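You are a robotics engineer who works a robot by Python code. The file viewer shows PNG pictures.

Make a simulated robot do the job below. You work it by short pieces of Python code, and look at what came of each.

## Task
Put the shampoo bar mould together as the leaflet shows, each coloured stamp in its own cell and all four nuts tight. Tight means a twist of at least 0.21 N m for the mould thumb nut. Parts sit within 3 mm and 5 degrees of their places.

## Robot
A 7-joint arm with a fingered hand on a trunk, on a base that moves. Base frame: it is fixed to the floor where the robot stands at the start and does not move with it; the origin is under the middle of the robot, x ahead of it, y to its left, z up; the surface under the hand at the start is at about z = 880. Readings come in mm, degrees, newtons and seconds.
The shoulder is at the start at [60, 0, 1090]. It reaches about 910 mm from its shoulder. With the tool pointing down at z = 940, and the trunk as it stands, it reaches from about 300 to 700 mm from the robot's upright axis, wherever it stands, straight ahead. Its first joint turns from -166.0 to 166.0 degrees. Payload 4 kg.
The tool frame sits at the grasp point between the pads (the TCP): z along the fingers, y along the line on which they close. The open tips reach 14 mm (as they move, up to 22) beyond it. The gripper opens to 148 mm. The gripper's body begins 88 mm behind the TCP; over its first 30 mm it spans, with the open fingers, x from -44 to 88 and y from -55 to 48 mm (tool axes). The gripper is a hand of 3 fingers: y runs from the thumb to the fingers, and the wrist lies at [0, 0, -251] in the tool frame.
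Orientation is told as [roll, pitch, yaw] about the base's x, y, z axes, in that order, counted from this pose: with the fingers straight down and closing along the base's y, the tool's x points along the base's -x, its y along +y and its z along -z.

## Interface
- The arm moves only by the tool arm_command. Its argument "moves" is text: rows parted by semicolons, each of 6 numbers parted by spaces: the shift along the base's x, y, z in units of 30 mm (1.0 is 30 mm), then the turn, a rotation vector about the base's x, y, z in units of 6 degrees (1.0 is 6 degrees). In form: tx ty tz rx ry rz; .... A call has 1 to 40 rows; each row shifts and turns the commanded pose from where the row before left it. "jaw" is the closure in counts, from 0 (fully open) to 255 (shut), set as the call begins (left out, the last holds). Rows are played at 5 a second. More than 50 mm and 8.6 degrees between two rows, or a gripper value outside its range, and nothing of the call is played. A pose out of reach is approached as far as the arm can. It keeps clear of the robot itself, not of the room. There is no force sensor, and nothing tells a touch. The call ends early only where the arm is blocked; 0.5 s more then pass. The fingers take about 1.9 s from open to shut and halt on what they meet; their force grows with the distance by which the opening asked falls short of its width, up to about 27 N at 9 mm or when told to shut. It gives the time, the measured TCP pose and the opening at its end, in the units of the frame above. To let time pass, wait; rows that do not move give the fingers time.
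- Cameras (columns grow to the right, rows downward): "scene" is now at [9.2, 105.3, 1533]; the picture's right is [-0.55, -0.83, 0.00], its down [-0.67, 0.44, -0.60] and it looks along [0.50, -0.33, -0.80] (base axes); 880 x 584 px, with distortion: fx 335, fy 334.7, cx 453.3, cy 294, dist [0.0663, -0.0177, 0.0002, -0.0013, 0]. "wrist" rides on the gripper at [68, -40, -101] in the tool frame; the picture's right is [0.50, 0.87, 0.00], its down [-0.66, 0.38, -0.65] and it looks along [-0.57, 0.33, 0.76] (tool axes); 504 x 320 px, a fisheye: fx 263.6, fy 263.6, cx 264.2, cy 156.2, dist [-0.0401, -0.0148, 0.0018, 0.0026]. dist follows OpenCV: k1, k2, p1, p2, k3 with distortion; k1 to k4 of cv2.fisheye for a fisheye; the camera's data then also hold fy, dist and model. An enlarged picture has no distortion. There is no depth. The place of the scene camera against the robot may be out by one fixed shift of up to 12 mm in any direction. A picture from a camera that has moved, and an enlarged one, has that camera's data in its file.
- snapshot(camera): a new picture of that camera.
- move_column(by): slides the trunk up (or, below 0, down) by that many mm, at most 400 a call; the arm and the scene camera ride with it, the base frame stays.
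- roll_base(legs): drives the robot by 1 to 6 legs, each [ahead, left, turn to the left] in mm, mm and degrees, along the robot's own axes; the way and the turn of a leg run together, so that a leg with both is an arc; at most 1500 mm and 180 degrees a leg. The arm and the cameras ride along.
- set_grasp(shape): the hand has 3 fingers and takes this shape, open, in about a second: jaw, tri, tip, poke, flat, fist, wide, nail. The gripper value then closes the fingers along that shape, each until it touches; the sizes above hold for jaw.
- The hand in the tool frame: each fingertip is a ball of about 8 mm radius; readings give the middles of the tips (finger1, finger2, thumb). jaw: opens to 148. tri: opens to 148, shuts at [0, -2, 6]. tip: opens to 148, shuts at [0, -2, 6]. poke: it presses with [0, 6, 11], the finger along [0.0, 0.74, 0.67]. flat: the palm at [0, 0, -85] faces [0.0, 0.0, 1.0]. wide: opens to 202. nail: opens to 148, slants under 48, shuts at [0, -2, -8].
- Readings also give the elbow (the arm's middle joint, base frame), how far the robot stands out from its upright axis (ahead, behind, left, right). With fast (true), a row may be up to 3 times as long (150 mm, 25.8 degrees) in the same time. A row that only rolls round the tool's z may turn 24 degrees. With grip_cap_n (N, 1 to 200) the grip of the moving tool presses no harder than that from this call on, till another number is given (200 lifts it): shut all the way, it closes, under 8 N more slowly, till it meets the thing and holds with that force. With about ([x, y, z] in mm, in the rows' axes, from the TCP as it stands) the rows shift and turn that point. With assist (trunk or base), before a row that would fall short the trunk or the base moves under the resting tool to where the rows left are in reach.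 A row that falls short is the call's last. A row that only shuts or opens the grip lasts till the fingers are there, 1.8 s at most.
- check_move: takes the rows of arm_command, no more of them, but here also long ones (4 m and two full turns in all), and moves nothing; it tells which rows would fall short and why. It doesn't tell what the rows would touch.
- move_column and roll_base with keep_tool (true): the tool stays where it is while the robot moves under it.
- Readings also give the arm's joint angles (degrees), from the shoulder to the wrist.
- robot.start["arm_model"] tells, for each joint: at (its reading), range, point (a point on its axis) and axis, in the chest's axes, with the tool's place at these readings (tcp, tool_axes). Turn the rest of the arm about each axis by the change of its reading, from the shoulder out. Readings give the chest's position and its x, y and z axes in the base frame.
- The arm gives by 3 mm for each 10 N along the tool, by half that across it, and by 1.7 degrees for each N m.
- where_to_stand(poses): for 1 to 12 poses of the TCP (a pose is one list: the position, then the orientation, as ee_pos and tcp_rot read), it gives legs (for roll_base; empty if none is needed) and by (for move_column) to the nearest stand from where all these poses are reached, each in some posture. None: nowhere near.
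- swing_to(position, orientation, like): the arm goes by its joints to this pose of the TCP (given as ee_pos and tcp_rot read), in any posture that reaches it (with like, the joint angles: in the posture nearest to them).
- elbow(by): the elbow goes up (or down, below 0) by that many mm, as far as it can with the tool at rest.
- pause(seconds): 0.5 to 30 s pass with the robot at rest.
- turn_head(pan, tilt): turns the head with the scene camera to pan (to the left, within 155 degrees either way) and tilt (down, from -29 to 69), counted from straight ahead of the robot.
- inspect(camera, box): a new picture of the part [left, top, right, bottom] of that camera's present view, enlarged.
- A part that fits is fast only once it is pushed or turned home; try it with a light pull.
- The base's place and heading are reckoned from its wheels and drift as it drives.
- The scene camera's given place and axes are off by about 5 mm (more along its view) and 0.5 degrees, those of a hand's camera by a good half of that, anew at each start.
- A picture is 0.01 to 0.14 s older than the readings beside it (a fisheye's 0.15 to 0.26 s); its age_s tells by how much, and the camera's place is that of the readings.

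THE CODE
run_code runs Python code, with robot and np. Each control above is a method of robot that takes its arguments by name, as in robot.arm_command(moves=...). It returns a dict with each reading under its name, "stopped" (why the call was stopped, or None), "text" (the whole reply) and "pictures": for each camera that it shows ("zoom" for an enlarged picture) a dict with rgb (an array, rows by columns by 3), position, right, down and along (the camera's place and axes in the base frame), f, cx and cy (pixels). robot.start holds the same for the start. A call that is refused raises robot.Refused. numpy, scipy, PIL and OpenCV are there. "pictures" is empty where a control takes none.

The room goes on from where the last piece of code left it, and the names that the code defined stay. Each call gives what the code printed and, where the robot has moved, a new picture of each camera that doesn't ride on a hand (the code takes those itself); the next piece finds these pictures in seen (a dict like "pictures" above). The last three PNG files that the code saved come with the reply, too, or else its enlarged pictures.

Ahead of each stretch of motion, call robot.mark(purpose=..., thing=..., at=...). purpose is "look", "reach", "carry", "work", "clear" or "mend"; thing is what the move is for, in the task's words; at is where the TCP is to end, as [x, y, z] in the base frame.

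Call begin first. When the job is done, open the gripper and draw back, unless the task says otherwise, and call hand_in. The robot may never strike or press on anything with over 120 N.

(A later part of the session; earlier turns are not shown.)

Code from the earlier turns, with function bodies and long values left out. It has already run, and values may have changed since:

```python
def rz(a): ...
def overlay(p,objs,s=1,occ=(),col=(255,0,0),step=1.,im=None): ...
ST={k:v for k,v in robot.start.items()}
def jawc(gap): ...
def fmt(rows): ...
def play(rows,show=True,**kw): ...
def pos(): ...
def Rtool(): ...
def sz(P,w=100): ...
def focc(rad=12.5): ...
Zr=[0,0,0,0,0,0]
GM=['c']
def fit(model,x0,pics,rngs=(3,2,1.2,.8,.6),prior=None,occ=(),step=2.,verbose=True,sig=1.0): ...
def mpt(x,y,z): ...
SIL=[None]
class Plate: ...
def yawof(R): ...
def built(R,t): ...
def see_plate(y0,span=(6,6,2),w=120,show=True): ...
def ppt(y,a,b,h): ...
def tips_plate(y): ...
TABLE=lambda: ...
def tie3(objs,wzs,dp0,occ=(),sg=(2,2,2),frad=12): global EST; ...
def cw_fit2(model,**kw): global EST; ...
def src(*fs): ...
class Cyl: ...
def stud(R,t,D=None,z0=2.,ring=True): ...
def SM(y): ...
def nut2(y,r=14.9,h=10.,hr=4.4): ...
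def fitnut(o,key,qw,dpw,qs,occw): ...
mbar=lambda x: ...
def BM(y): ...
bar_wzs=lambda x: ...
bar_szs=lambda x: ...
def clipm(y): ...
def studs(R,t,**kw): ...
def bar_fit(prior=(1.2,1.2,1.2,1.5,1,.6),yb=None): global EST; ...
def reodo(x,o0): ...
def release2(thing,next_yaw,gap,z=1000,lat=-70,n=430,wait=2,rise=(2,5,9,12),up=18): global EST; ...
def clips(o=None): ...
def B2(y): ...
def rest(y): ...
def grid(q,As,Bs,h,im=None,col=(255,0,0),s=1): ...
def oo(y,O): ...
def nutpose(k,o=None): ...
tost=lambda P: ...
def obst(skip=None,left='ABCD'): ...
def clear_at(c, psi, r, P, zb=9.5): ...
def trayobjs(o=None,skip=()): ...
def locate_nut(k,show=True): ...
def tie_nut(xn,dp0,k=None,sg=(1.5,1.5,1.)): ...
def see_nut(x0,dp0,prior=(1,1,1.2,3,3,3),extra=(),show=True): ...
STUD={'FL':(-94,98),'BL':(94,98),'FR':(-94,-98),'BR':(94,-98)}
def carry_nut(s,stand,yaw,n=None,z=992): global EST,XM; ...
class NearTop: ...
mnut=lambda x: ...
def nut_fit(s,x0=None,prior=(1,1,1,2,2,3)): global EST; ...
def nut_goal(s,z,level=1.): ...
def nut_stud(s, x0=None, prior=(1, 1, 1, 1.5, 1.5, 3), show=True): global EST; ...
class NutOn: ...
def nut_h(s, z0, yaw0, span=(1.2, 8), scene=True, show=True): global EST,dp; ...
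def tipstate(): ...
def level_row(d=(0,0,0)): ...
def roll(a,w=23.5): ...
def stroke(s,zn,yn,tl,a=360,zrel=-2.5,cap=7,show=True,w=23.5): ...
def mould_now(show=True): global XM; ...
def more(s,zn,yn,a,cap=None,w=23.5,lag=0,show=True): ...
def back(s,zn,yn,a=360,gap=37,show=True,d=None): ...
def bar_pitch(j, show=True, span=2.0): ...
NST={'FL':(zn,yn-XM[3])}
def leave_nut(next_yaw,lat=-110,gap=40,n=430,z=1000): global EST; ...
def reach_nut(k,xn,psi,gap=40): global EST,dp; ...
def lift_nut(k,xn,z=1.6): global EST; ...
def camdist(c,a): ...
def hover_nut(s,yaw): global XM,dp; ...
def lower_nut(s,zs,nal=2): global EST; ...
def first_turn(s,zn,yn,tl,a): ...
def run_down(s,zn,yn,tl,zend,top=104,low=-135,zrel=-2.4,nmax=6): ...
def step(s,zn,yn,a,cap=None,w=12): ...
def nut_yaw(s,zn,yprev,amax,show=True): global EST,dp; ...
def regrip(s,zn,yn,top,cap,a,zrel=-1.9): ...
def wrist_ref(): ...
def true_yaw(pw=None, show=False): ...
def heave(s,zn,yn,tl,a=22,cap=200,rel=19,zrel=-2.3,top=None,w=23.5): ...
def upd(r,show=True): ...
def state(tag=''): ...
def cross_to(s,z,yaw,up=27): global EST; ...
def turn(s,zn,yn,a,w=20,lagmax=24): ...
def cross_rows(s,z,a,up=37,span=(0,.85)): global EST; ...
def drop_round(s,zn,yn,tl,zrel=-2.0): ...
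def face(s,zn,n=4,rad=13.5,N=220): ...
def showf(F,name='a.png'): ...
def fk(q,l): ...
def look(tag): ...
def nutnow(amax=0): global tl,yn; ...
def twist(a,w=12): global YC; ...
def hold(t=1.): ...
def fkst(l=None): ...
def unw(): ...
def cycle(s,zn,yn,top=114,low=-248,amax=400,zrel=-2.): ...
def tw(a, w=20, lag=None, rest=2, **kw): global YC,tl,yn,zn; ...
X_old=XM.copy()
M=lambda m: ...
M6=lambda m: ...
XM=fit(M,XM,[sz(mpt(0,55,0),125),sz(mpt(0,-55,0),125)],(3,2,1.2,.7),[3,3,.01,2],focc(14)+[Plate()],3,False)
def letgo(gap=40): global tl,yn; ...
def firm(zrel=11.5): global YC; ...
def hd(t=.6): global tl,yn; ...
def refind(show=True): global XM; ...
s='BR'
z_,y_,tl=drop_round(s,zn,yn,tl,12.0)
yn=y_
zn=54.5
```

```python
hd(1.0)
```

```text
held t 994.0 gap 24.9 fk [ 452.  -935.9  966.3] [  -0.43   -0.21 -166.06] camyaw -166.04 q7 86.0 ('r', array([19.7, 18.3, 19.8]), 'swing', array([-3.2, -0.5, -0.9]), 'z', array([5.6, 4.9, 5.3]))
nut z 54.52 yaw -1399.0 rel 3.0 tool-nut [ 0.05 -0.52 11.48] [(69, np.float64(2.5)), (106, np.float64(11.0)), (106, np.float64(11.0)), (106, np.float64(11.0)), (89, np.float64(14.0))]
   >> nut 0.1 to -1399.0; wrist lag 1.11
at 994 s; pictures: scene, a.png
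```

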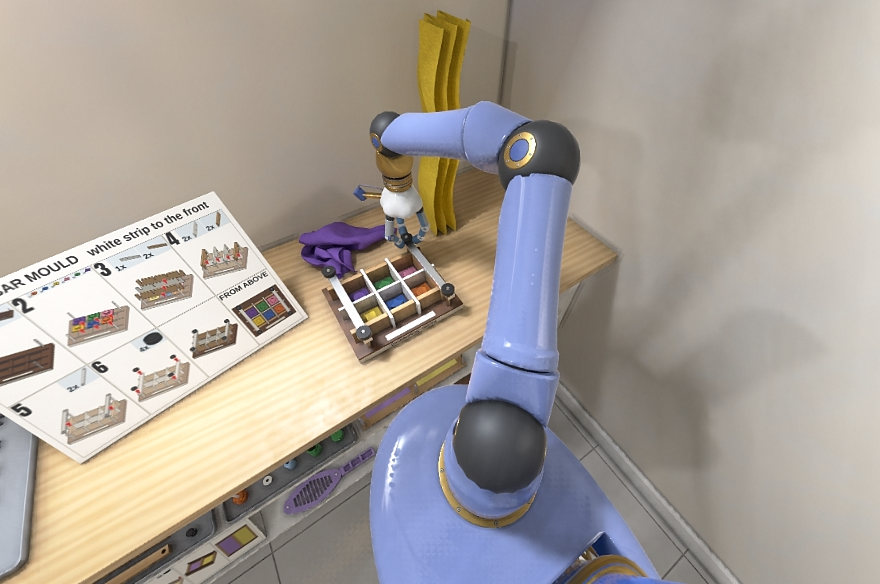

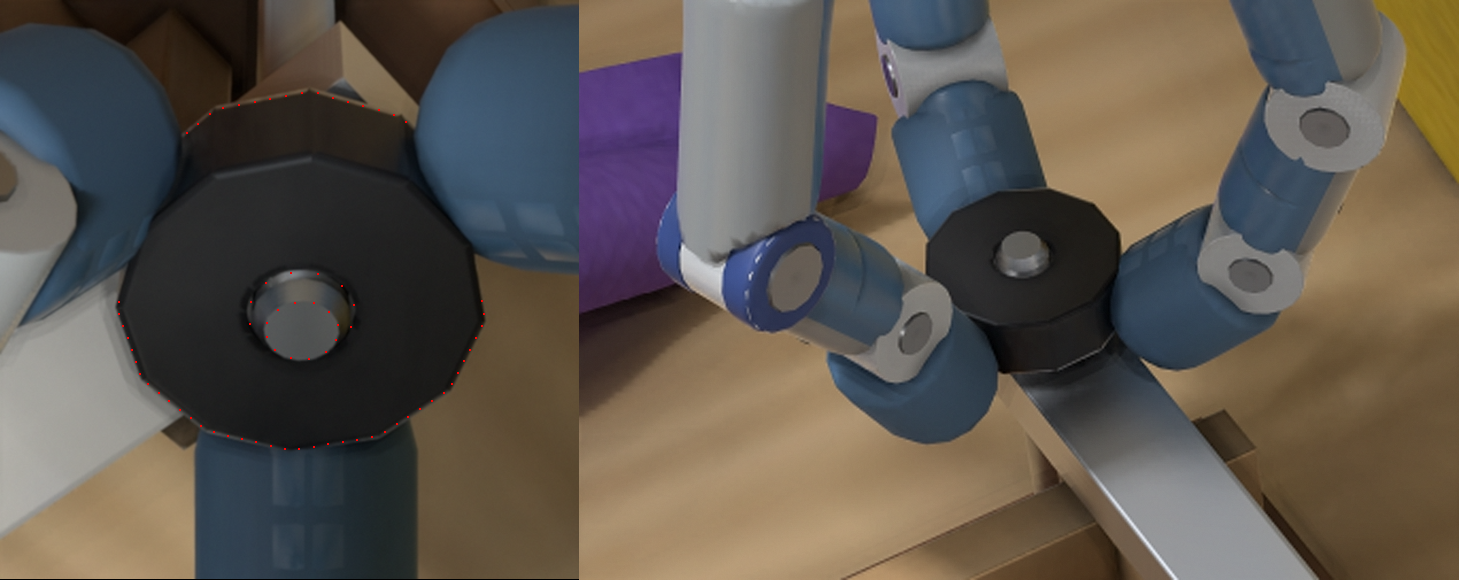

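```python
tw(8,1.3,lag=4,rest=2,jaw=255,grip_cap_n=22)
```

```text
turned t 996.4 gap 6.2 fk [ 450.2 -933.2  967.7] [  -0.21   -0.33 -174.85] camyaw -174.77 q7 94.2 ('r', array([ 9.5, 10. ,  6.2]), 'swing', array([116.6,  74.2,  -4.6]), 'z', array([-3.8,  0.6,  4. ]))
nut z 54.42 yaw -1405.8 rel 1.1 tool-nut [-0.05  1.15 11.86] [(16, np.float64(4.2)), (12, np.float64(5.3)), (12, np.float64(10.8)), (14, np.float64(10.5)), (15, np.float64(12.8))]
   >> nut 6.8 of 8 to -1405.8; z by pitch 54.48; wrist lag 0.32 None
at 996 s; pictures: scene, a.png
```

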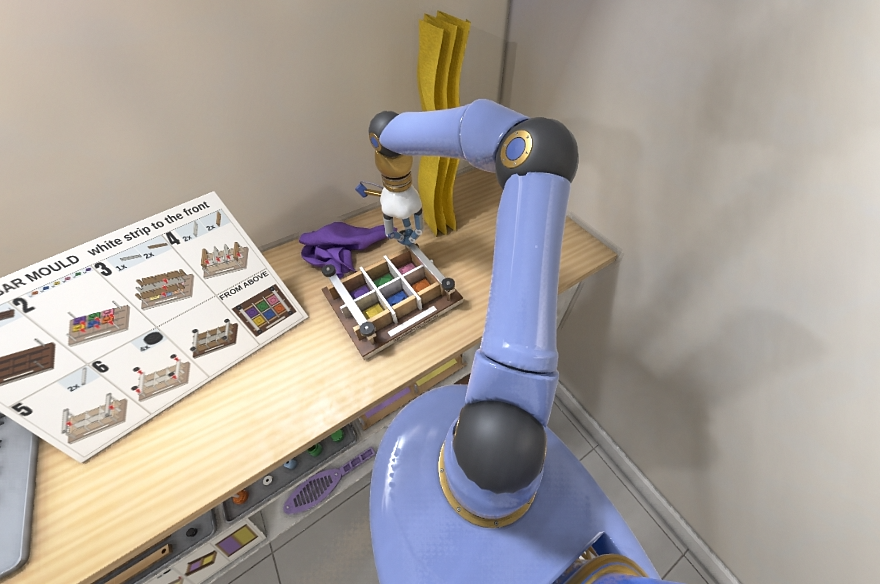

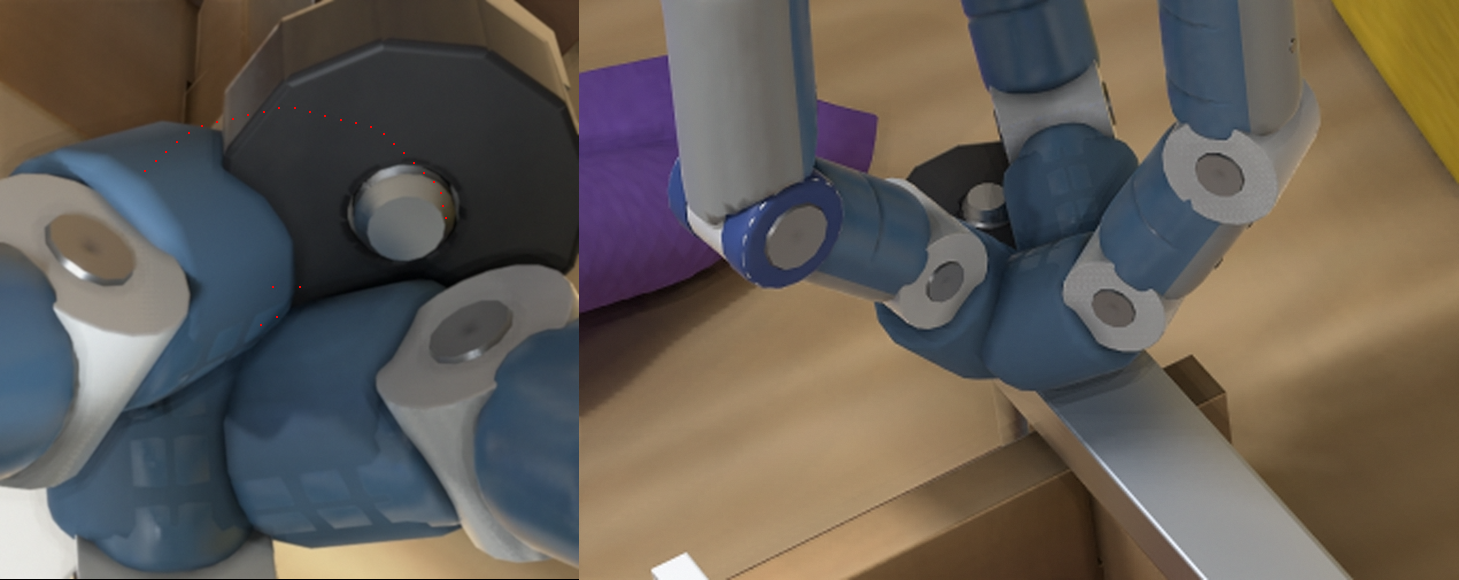

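```python
from PIL import Image
q=sz(mpt(0,0,30),190);Image.fromarray(q['rgb']).save('a.png')
w=robot.snapshot(camera='wrist')['pictures']['wrist'];Image.fromarray(w['rgb']).resize((1008,640)).save('b.png')
print(ST['fingertips'])
```

```text
[[-7.9, 5.2, -3.8], [-7.2, -7.0, 0.6], [-0.5, -6.2, 4.0]]
at 996 s; pictures: a.png, b.png
```

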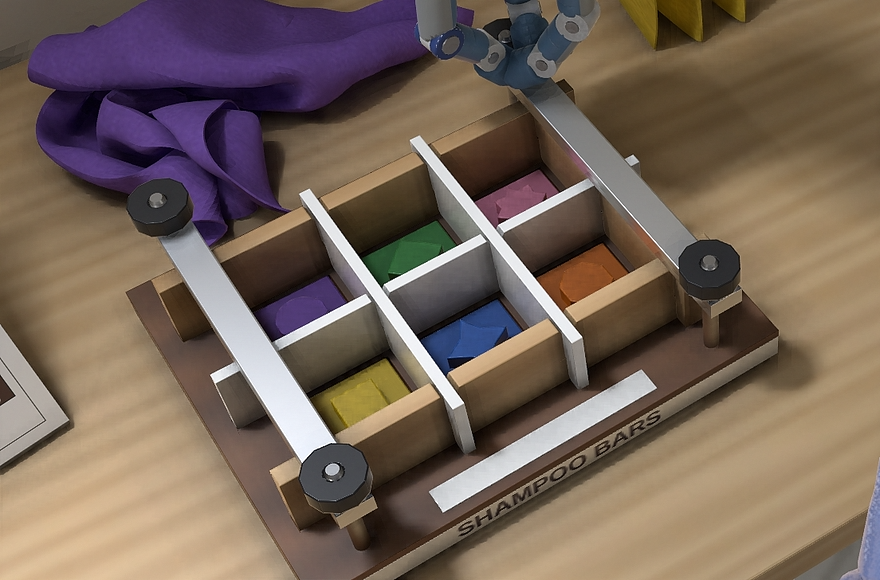

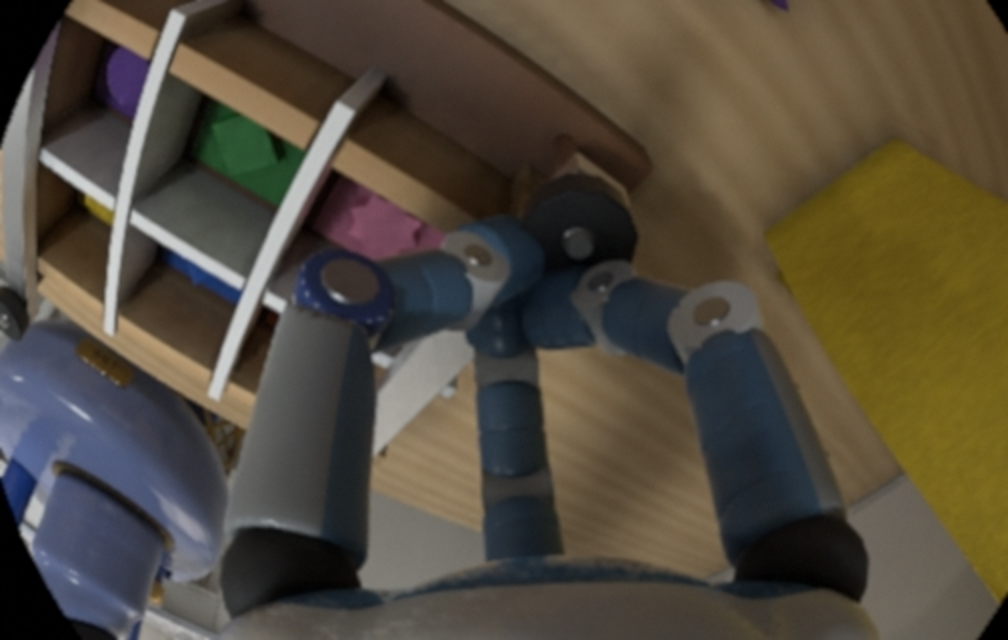

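```python
robot.mark(purpose='mend',thing='back right thumb nut',at=[float(v) for v in pos()+[0,0,22]])
play([[0,0,2,0,0,0],[0,0,5,0,0,0],[0,0,7,0,0,0],[0,0,6,0,0,0],[0,0,2,0,0,0],Zr],jaw=255,grip_cap_n=5,show=False);look('up')
play([Zr,Zr,Zr],jaw=jawc(41),show=False);look('open')
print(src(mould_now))
```

```text
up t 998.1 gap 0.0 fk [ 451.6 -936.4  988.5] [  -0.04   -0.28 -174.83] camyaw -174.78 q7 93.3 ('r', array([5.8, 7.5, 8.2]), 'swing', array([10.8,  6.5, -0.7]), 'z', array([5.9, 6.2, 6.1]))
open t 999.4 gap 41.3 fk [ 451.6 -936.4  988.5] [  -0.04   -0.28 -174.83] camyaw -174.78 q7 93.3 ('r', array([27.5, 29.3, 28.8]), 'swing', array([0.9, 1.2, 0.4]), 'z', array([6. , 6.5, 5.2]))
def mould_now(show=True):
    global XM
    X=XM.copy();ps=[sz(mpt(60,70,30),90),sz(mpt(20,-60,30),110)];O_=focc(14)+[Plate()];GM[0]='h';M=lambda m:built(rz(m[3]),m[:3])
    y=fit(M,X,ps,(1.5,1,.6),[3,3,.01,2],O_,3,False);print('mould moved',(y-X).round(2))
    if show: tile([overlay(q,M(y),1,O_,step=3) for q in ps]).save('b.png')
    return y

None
at 999 s; pictures: scene
```

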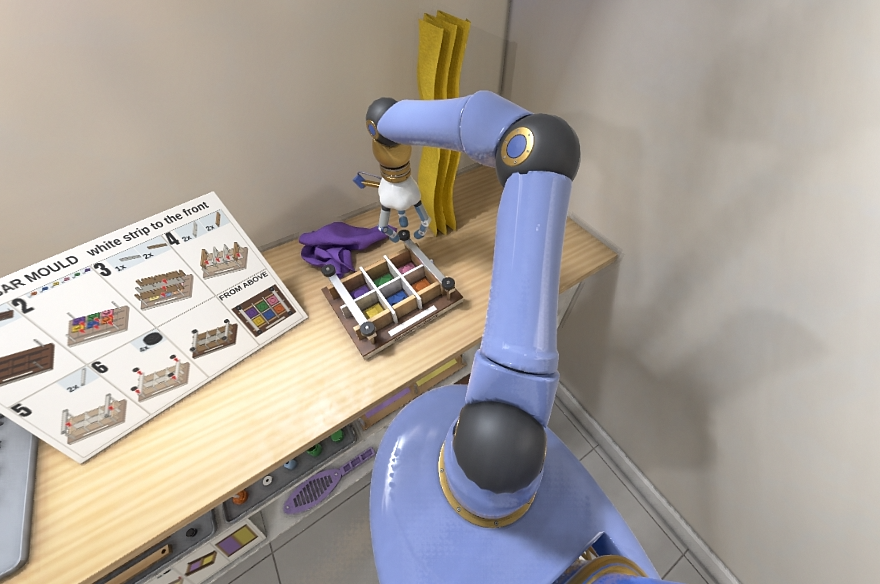

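```python
q=sz(mpt(0,0,30),190);Image.fromarray(q['rgb']).save('a.png')
print({k:(v if k!='rgb' else v.shape) for k,v in q.items()})
def backp(q,u,v,z):
    d=np.array(q['along'])+np.array(q['right'])*(u-q['cx'])/q['f']+np.array(q['down'])*(v-q['cy'])/q['f'];p=np.array(q['position']);return p+d*(z-p[2])/d[2]
px={'BL':(156,199),'FL':(332,469),'FR':(709,262),'BR':(505,35)}
for k,(u,v) in px.items(): print(k,backp(q,u,v,XM[2]+66.5)-mpt(*STUD[k],66.5))
```

```text
{'position': array([ -88.78, -655.04, 1539.87]), 'right': array([-0.62, -0.78, -0.  ]), 'down': array([-0.63,  0.5 , -0.59]), 'along': array([ 0.46, -0.37, -0.81]), 'f': 1558.3, 'cx': 733.5, 'cy': 315.6, 'age_s': 0.049, 'rgb': (580, 880, 3), 'raw': {'position': array([ -83.3, -654.7, 1543.4]), 'right': array([-0.62, -0.78,  0.  ]), 'down': array([-0.63,  0.5 , -0.6 ]), 'along': array([ 0.47, -0.37, -0.8 ]), 'f': 1558.3, 'cx': 733.5, 'cy': 315.6, 'age_s': 0.049, 'rgb': array([[[ 97,  87,  78],
        [ 96,  86,  78],
        [ 97,  88,  79],
        ...,
        [128, 106,  76],
        [129, 108,  78],
        [127, 107,  76]],

       [[ 96,  86,  78],
        [ 96,  87,  78],
        [ 95,  87,  78],
        ...,
        [129, 107,  77],
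        [128, 106,  77],
        [126, 105,  75]],

       [[ 95,  85,  77],
        [ 95,  86,  78],
        [ 94,  86,  77],
        ...,
        [128, 106,  77],
        [127, 104,  75],
        [129, 107,  77]],

       ...,

       [[217, 189, 151],
        [217, 188, 151],
        [220, 191, 153],
        ...,
        [117, 128, 173],
        [116, 127, 172],
        [121, 133, 177]],

       [[220, 191, 154],
        [220, 192, 154],
        [220, 191, 153],
        ...,
        [116, 128, 172],
        [117, 129, 175],
        [118, 130, 175]],

       [[222, 194, 155],
        [221, 193, 155],
        [223, 195, 157],
        ...,
        [117, 129, 173],
        [119, 131, 176],
        [114, 126, 171]]], shape=(580, 880, 3), dtype=uint8)}}
BL [ 2.19 -1.51  0.  ]
FL [  3.34 -10.26   0.  ]
FR [10.61 -9.93  0.  ]
BR [10.63 -1.41  0.  ]
at 999 s; pictures: a.png
```

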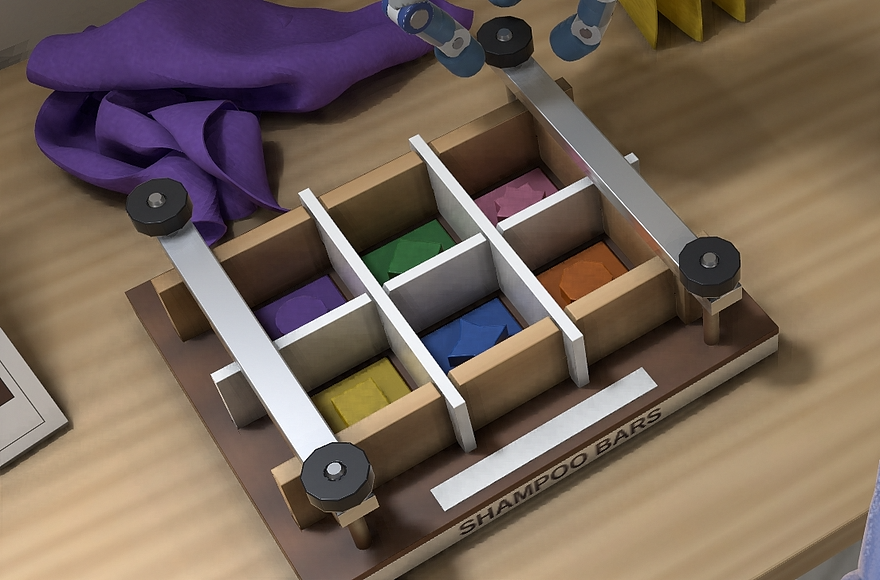

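```python
px={'BL':(156,199),'FL':(334,468),'FR':(709,260),'BR':(505,34)}
def from_studs(px):
    B=np.array([backp(q,*px[k],XM[2]+66.5)[:2] for k in px]);A=np.array([STUD[k] for k in px],float);b=B-B.mean(0);a=A-A.mean(0)
    th=np.degrees(np.arctan2((a[:,0]*b[:,1]-a[:,1]*b[:,0]).sum(),(a*b).sum()));return np.r_[B.mean(0)-(rz(th)[:2,:2]@A.mean(0)),XM[2],th]
X1=XM.copy();XM=from_studs(px);print(XM-X1)
ps=[sz(mpt(0,55,0),125),sz(mpt(0,-55,0),125)];O_=focc(14)+[Plate()];GM[0]='h';SIL[0]=None;M=lambda m:built(rz(m[3]),m[:3])
XM=fit(M,XM,ps,(2,1.2,.7),[3,3,.01,2],O_,3,False);print(XM,XM-X1,'from start',XM-X_old)
q=sz(mpt(0,0,30),170);overlay(q,M(XM),1,O_,step=2.5).save('b.png')
z_,y_,tl=nut_h(s,54.5,-1399,span=(.5,14))
```

```text
[ 7.06 -6.29  0.    2.67]
[ 374.15 -834.44  899.7    -2.76] [ 8.03 -5.98  0.    2.8 ] from start [ 10.11 -14.55   0.01   2.62]
[(165, 0.06), (176, 0.04)]
nut z 54.49 (sd 0.10) yaw -1395.1  tool-nut [-13.22   1.62  33.74] tool yaw -174.78 rel 20.3 hand [-1.74 -0.2   1.14] shift [-0.15 -0.35]
at 999 s; pictures: b.png, a.png
```

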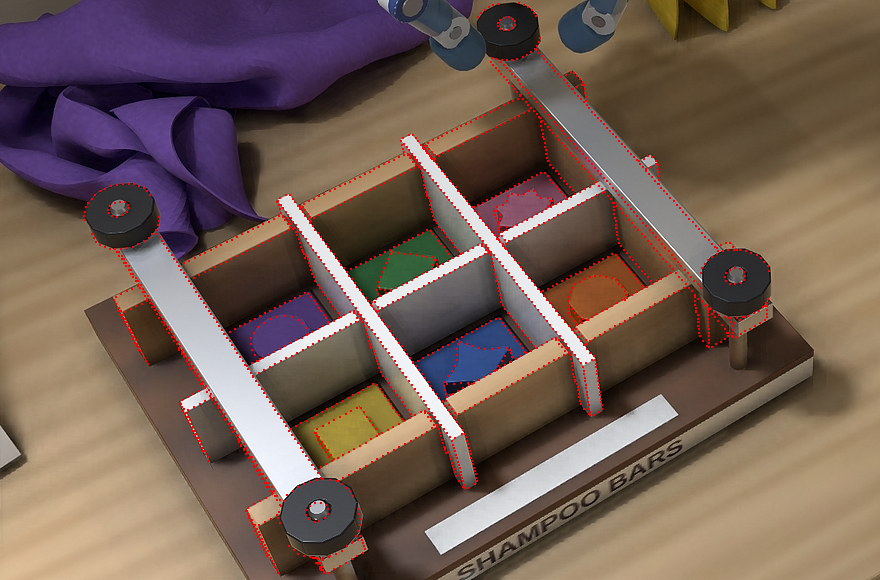

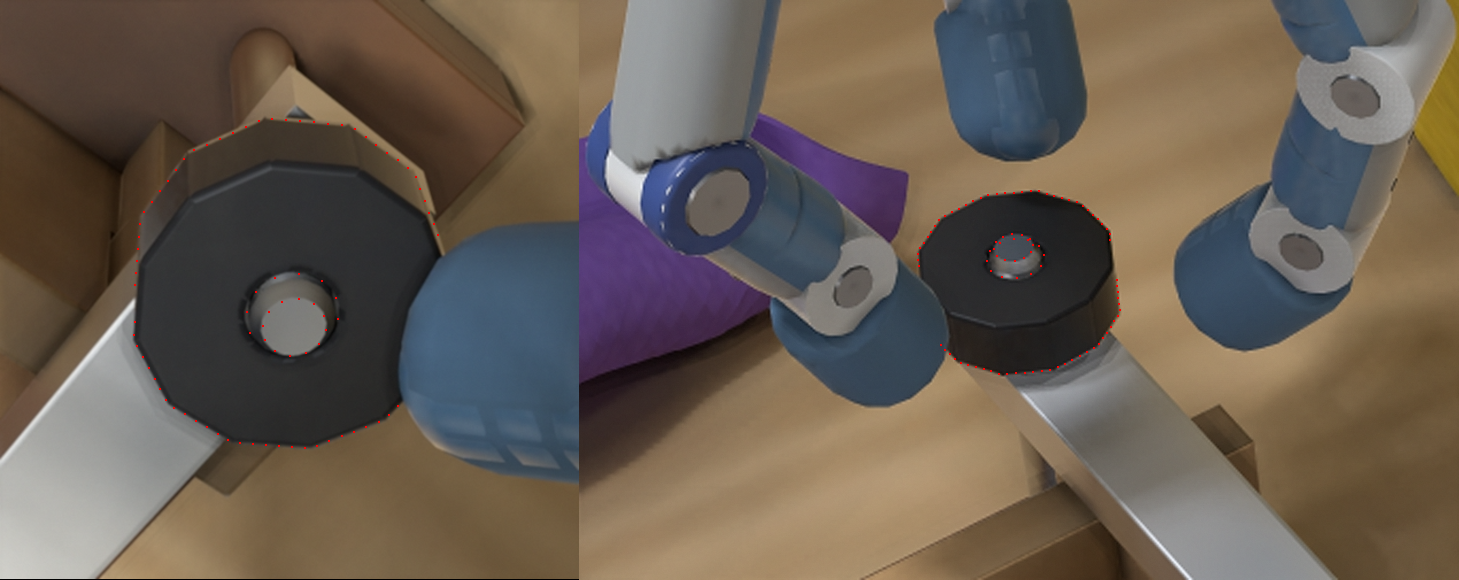

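```python
zn,yn=54.5,y_
P=mpt(*STUD[s],zn);robot.mark(purpose='reach',thing='back right thumb nut',at=[float(v) for v in P+[0,0,12]])
y_goal=yn+20+30*np.round((-146-yn-20)/30);a=y_goal-yawof(Rtool());print(y_goal,a)
d=-tl[:2]
rows=[[d[0]*.15,d[1]*.15,0,0,0,a*.14],[d[0]*.3,d[1]*.3,-1,0,0,a*.26],[d[0]*.3,d[1]*.3,-2,0,0,a*.26],[d[0]*.2,d[1]*.2,-3,0,0,a*.24],[d[0]*.05,d[1]*.05,-4,0,0,a*.1],[0,0,-4,0,0,0],[0,0,-1.5,0,0,0],Zr,Zr]
play(rows,show=False);look('over');z_,y_,tl=nut_h(s,zn,yn,span=(.3,3))
```

```text
-145.0738546106886 29.703332064573345
over t 1001.3 gap 41.3 fk [ 464.7 -938.1  972.5] [  -0.3    -0.35 -145.28] camyaw -145.26 q7 66.4 ('r', array([27.5, 29.3, 28.8]), 'swing', array([0.9, 1.2, 0.4]), 'z', array([6. , 6.5, 5.2]))
[(175, 0.05), (154, 0.05)]
nut z 54.55 (sd 0.10) yaw -1395.3  tool-nut [ 0.09 -0.58 18.32] tool yaw -145.26 rel 20.0 hand [-2.33  0.2   0.29] shift [-0.23 -0.27]
at 1001 s; pictures: scene, a.png
```

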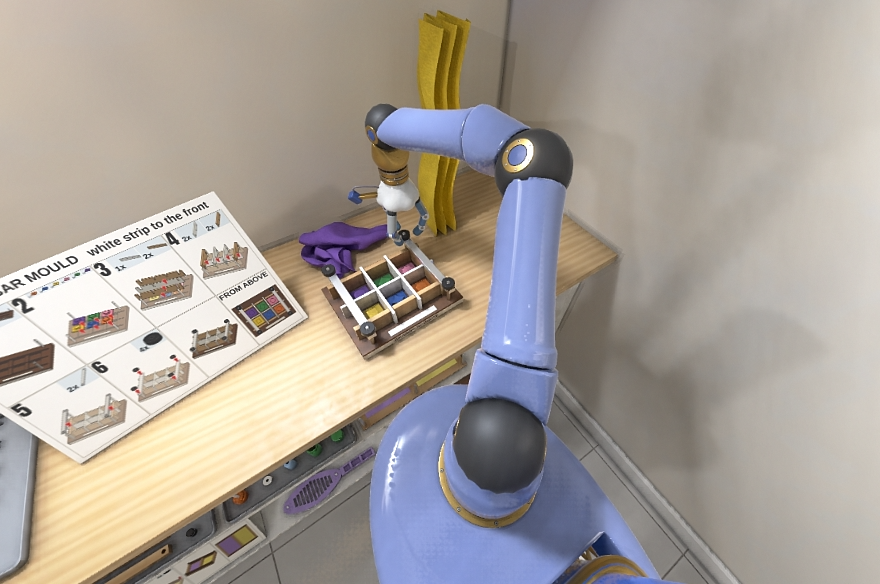

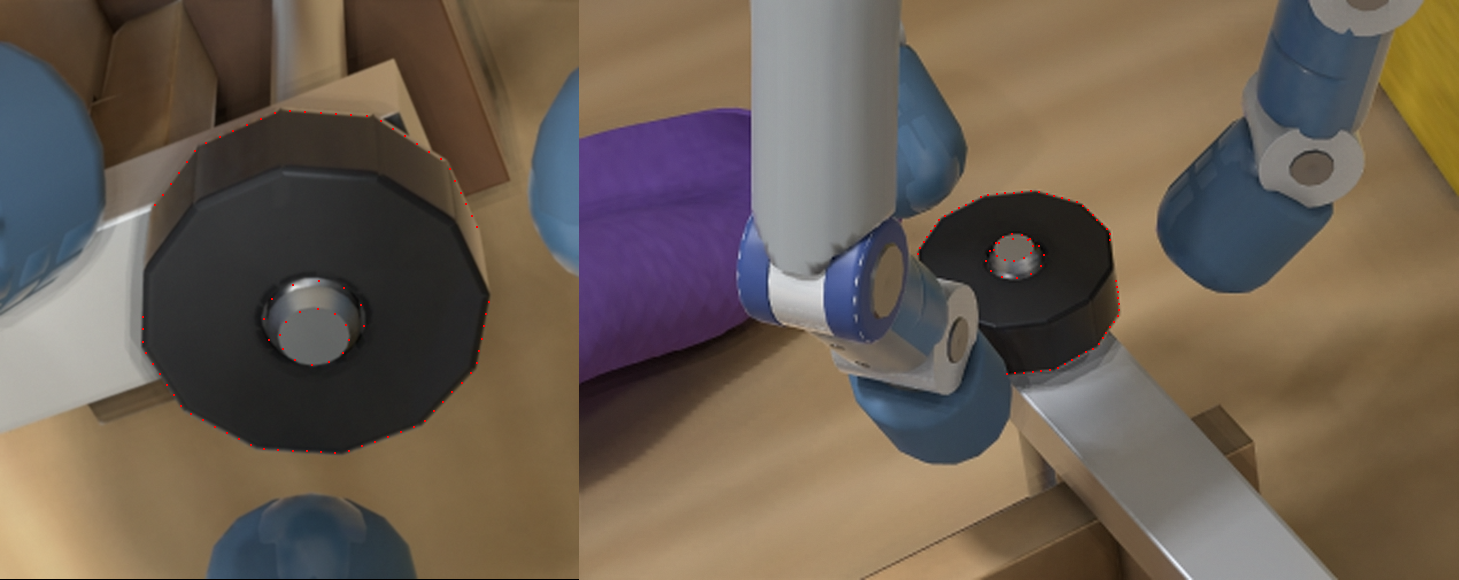

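```python
yn=y_
z_,y_,tl=drop_round(s,zn,yn,tl,11.0);look('down')
if abs(tl[0])<1.6 and abs(tl[1])<1.6 and 10<tl[2]<12.2:
    robot.mark(purpose='work',thing='back right thumb nut',at=[float(v) for v in pos()])
    YC=fkst()[1][2];firm();tw(14,1.8,lag=10)
```

```text
t 1002.6 pos [ 464.29 -936.61  964.88] rot [  -0.23   -0.28 -145.4 ] q [-130.9, -54.2, -117.7, 80.9, -48.3, 74.1, 66.8] tips [[23.6, 14.1, 6.0], [-25.7, 14.1, 6.5], [0.2, -28.8, 5.2]]
[(176, 0.06), (167, 0.06)]
nut z 54.55 (sd 0.10) yaw -1395.4  tool-nut [ 0.25  0.03 11.  ] tool yaw -145.40 rel 20.0 hand [-0.86 -0.53  0.36] shift [-0.14 -0.31]
down t 1002.6 gap 41.3 fk [ 465.1 -937.1  966.2] [  -0.25   -0.28 -145.29] camyaw -145.40 q7 66.8 ('r', array([27.5, 29.3, 28.8]), 'swing', array([0.9, 1.2, 0.4]), 'z', array([6. , 6.5, 5.2]))
gripped t 1005.1 gap 25.7 fk [ 465.5 -936.8  965.4] [  -0.31   -0.19 -145.29] camyaw -145.43 q7 66.8 ('r', array([20.1, 19.1, 20.1]), 'swing', array([ 0.5, -1.9,  0.6]), 'z', array([5.9, 5.9, 6.1]))
turned t 1007.4 gap 24.5 fk [ 464.4 -937.4  965.6] [  -0.17    0.04 -158.9 ] camyaw -158.87 q7 79.4 ('r', array([20.3, 19.7, 19.1]), 'swing', array([-7.7, -9. , -0.6]), 'z', array([6.5, 4.2, 6.3]))
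nut z 54.50 yaw -1395.7 rel 6.8 tool-nut [-0.61  0.53 10.9 ] [(68, np.float64(0.0)), (103, np.float64(14.2)), (103, np.float64(14.2)), (103, np.float64(14.2)), (103, np.float64(14.3))]
   >> nut 0.4 of 14 to -1395.7; z by pitch 54.50; wrist lag 0.39 None
at 1007 s; pictures: scene, a.png
```

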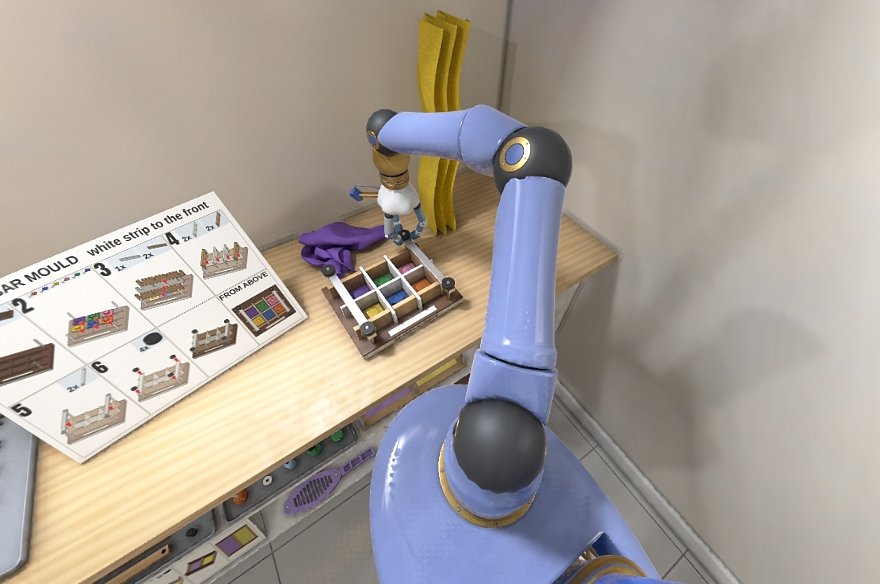

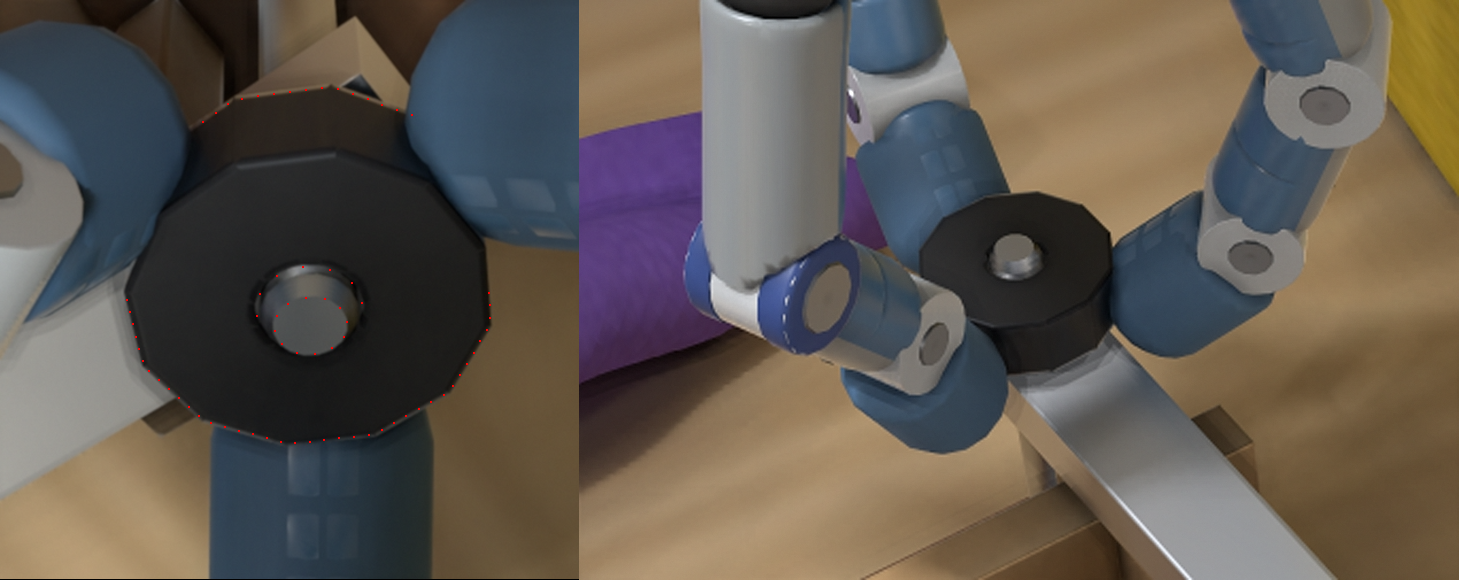

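```python
tw(3,.6,lag=2,rest=2)
```

```text
turned t 1009.1 gap 24.7 fk [ 464.5 -936.4  965.4] [  -0.33    0.04 -161.6 ] camyaw -161.66 q7 81.9 ('r', array([19.3, 20.3, 19.1]), 'swing', array([-0.8, -1.7, -0.6]), 'z', array([5.9, 5.1, 6.3]))
nut z 54.54 yaw -1396.1 rel 4.4 tool-nut [-0.18  0.86 11.22] [(70, np.float64(8.5)), (104, np.float64(13.9)), (104, np.float64(13.9)), (104, np.float64(14.0)), (67, np.float64(20.2))]
   >> nut 0.4 of 3 to -1396.1; z by pitch 54.50; wrist lag 0.69 None
at 1009 s; pictures: scene, a.png
```

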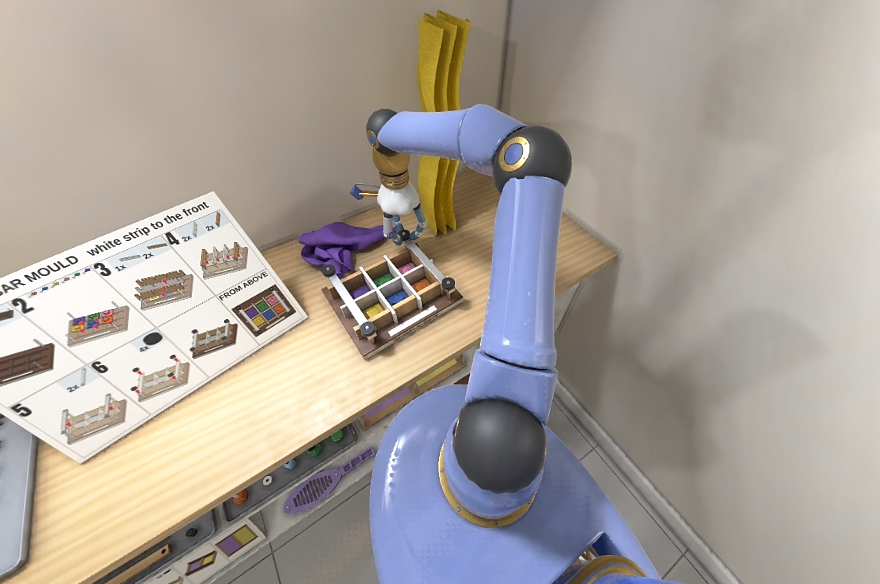

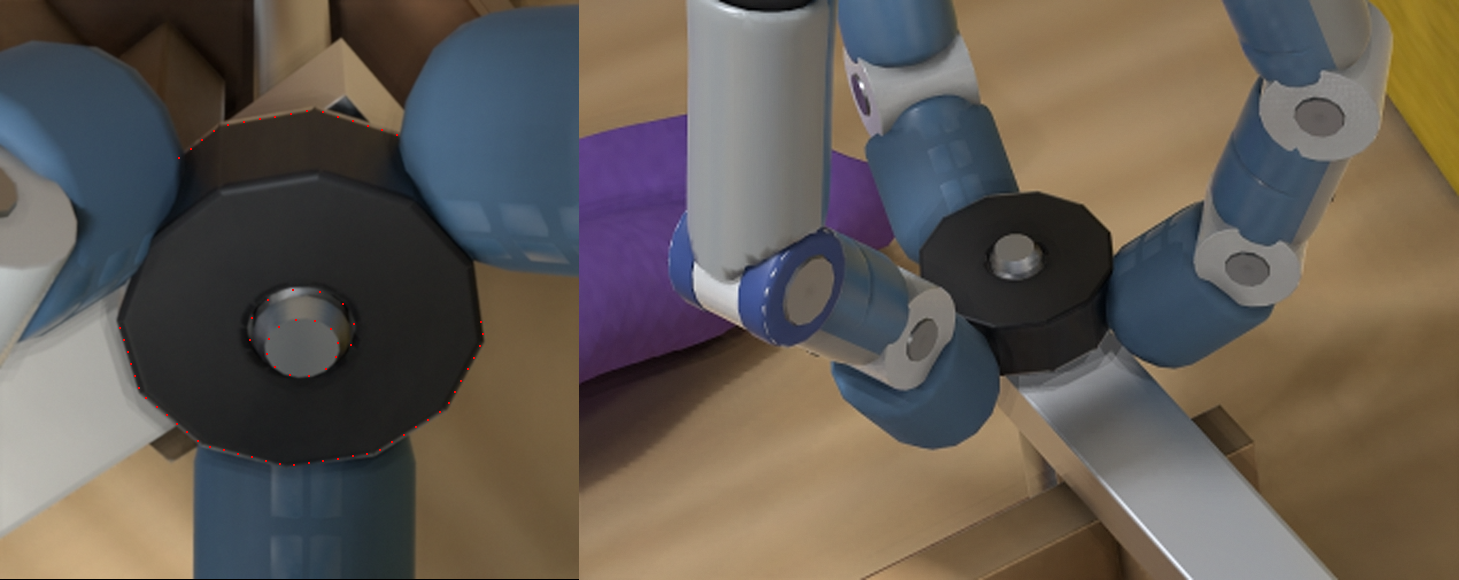

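```python
tw(3,.8,lag=2,rest=2)
X2=mould_now(show=False)
letgo(41)
X3=mould_now(show=False)
```

```text
turned t 1010.6 gap 24.7 fk [ 465.7 -936.7  966. ] [  -0.28    0.06 -164.42] camyaw -164.51 q7 84.4 ('r', array([19.6, 20.4, 19.1]), 'swing', array([-0.3, -4.2, -0.6]), 'z', array([5.8, 5.6, 6.3]))
nut z 54.45 yaw -1396.3 rel 1.8 tool-nut [ 0.85  1.16 11.24] [(79, np.float64(8.7)), (106, np.float64(13.7)), (106, np.float64(13.7)), (106, np.float64(13.7)), (73, np.float64(23.6))]
   >> nut 0.2 of 3 to -1396.3; z by pitch 54.50; wrist lag 0.87 None
mould moved [-0.02 -0.11  0.    0.  ]
open t 1012.0 gap 41.1 fk [ 464.7 -937.6  965.3] [  -0.37    0.04 -165.16] camyaw -165.12 q7 85.0 ('r', array([28.4, 28. , 29. ]), 'swing', array([ 1.4,  1.9, -1.4]), 'z', array([5.6, 5.3, 6.2]))
[(185, 0.05), (183, 0.07)]
nut z 54.54 (sd 0.10) yaw -1395.7  tool-nut [-0.17  0.09 10.76] tool yaw -165.12 rel 0.6 hand [-1.74  0.45  0.14] shift [-0.21 -0.35]
   >> wrist sprang 0.74 / 0.61 = 0.40 N m; nut back 0.6
mould moved [-0.03 -0.03  0.   -0.  ]
at 1012 s; pictures: scene, a.png
```

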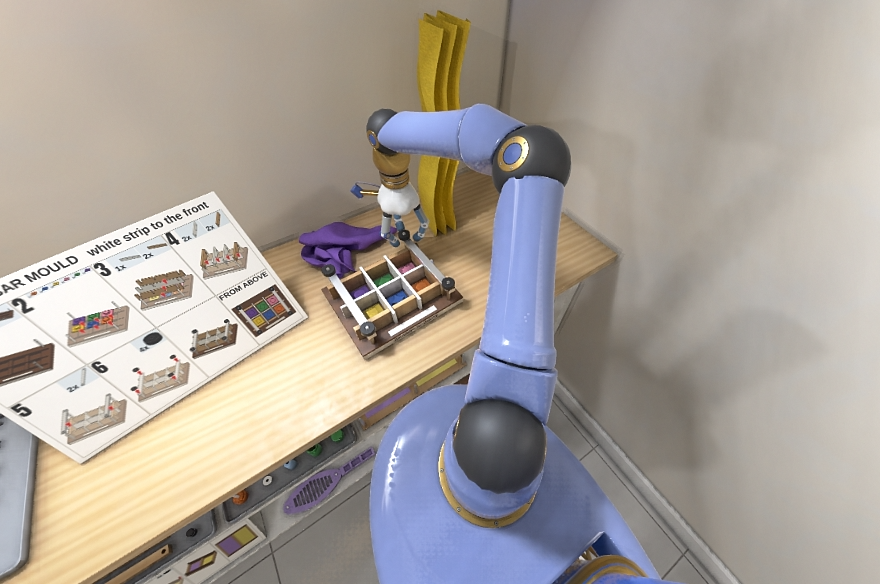

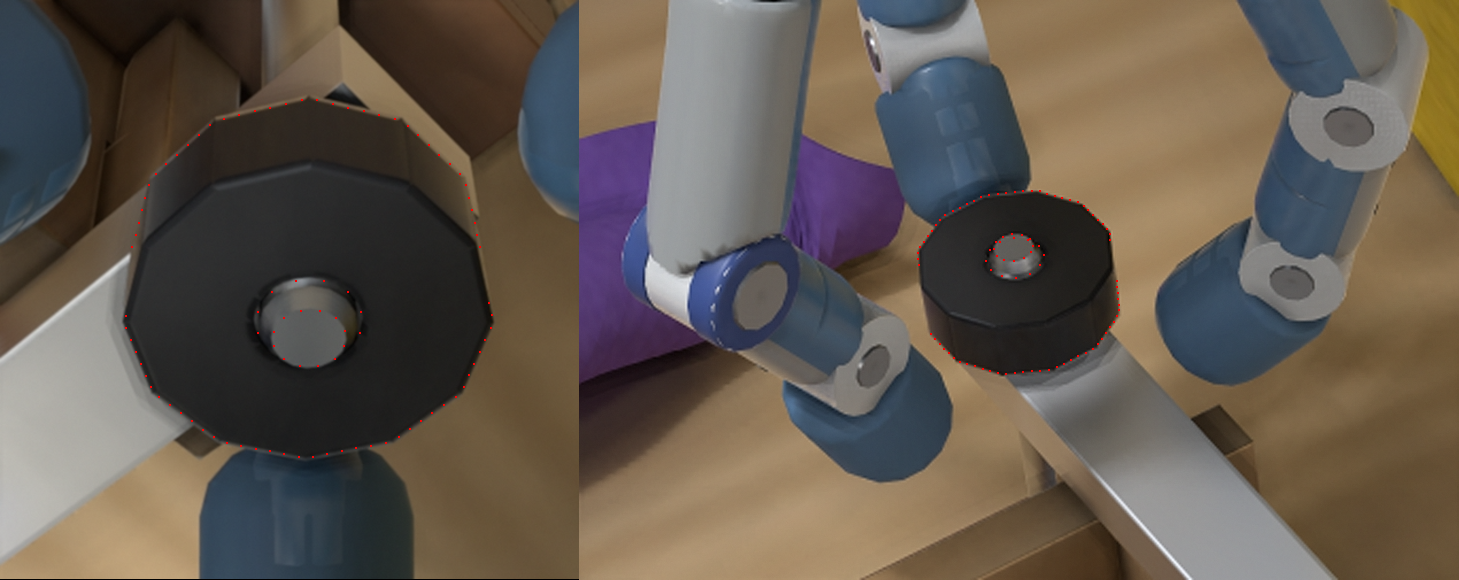

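```python
NST['BR']=(54.5,yn-XM[3]);print(NST)
s='BL';zn=NST[s][0];yn=NST[s][1]+XM[3]
y_goal=yn+21+30*np.round((-27-yn-21)/30);a=y_goal-yawof(Rtool());print(y_goal,a)
rows=cross_rows(s,zn+10,a,up=28,span=(0,.8))
print(robot.check_move(moves=fmt(rows))['text'][:300]);print(np.round(rows,1))
```

```text
{'FL': (54.15, np.float64(-1471.3157951340515)), 'BL': (54.17, np.float64(-1515.4157951340515)), 'BR': (54.5, np.float64(-1392.9657871238383)), 'FR': (54.4, np.float64(-1458.5942788283533))}
-27.1764167972824 137.9419530167082
27 rows; camera to leaflet 179
every row is in reach
fingertips at the last pose, as now bent (base frame): [[460.0, -718.0, 972.0], [503.0, -741.0, 972.0], [461.0, -768.0, 973.0]]
[[ 0.   0.   2.   0.   0.   0. ]
 [ 0.   0.   6.   0.   0.   0. ]
 [ 0.   0.   9.   0.   0.   0. ]
 [ 0.   0.   1.5  0.   0.   1.2]
 [ 0.1  1.2  4.2  0.   0.   3.6]
 [ 0.3  5.9  4.   0.   0.   6. ]
 [ 0.5 10.1  1.3  0.   0.   8.4]
 [ 0.5 10.2  0.   0.   0.   8.4]
 [ 0.5 10.2  0.   0.   0.   8.4]
 [ 0.5 10.2  0.   0.   0.   8.4]
 [ 0.5 10.2  0.   0.   0.   8.4]
 [ 0.5 10.2  0.   0.   0.   8.4]
 [ 0.5 10.2  0.   0.   0.   8.4]
 [ 0.5 10.2  0.   0.   0.   8.4]
 [ 0.5 10.2  0.   0.   0.   8.4]
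 [ 0.5 10.2  0.   0.   0.   8.4]
 [ 0.5 10.2  0.   0.   0.   8.4]
 [ 0.5 10.2  0.   0.   0.   8.4]
 [ 0.5 10.2  0.   0.   0.   8.4]
 [ 0.5 10.2  0.   0.   0.   8.4]
 [ 0.5 10.2  0.   0.   0.   8.4]
 [ 0.5 10.2  0.   0.   0.   1.4]
 [ 0.5 10.2 -0.1  0.   0.   0. ]
 [ 0.5  9.8 -2.7  0.   0.   0. ]
 [ 0.2  4.5 -5.6  0.   0.   0. ]
 [ 0.   0.7 -4.3  0.   0.   0. ]
 [ 0.   0.  -1.5  0.   0.   0. ]]
at 1012 s; pictures: scene
```

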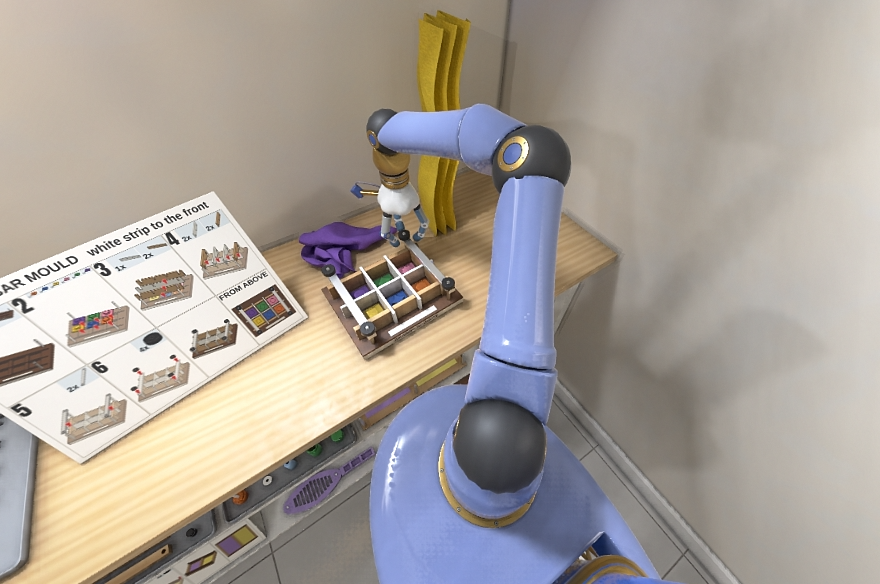

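```python
robot.mark(purpose='reach',thing='back left thumb nut',at=[float(v) for v in mpt(*STUD[s],zn+11)])
play(list(rows)+[Zr,Zr],show=False);look('over');z_,y_,tl=nut_h(s,zn,yn,span=(.4,6))
```

```text
over t 1017.9 gap 41.2 fk [ 474.4 -741.5  979.6] [ -0.25   0.06 -27.24] camyaw -27.31 q7 -21.5 ('r', array([28.4, 28. , 29. ]), 'swing', array([ 1.4,  1.9, -1.4]), 'z', array([5.6, 5.3, 6.2]))
[(173, 0.04), (179, 0.1)]
nut z 54.37 (sd 0.10) yaw -1517.3  tool-nut [ 0.89  0.3  24.82] tool yaw -27.30 rel 20.0 hand [ 0.19 -1.77  0.31] shift [-0.25 -0.55]
at 1018 s; pictures: scene, a.png
```

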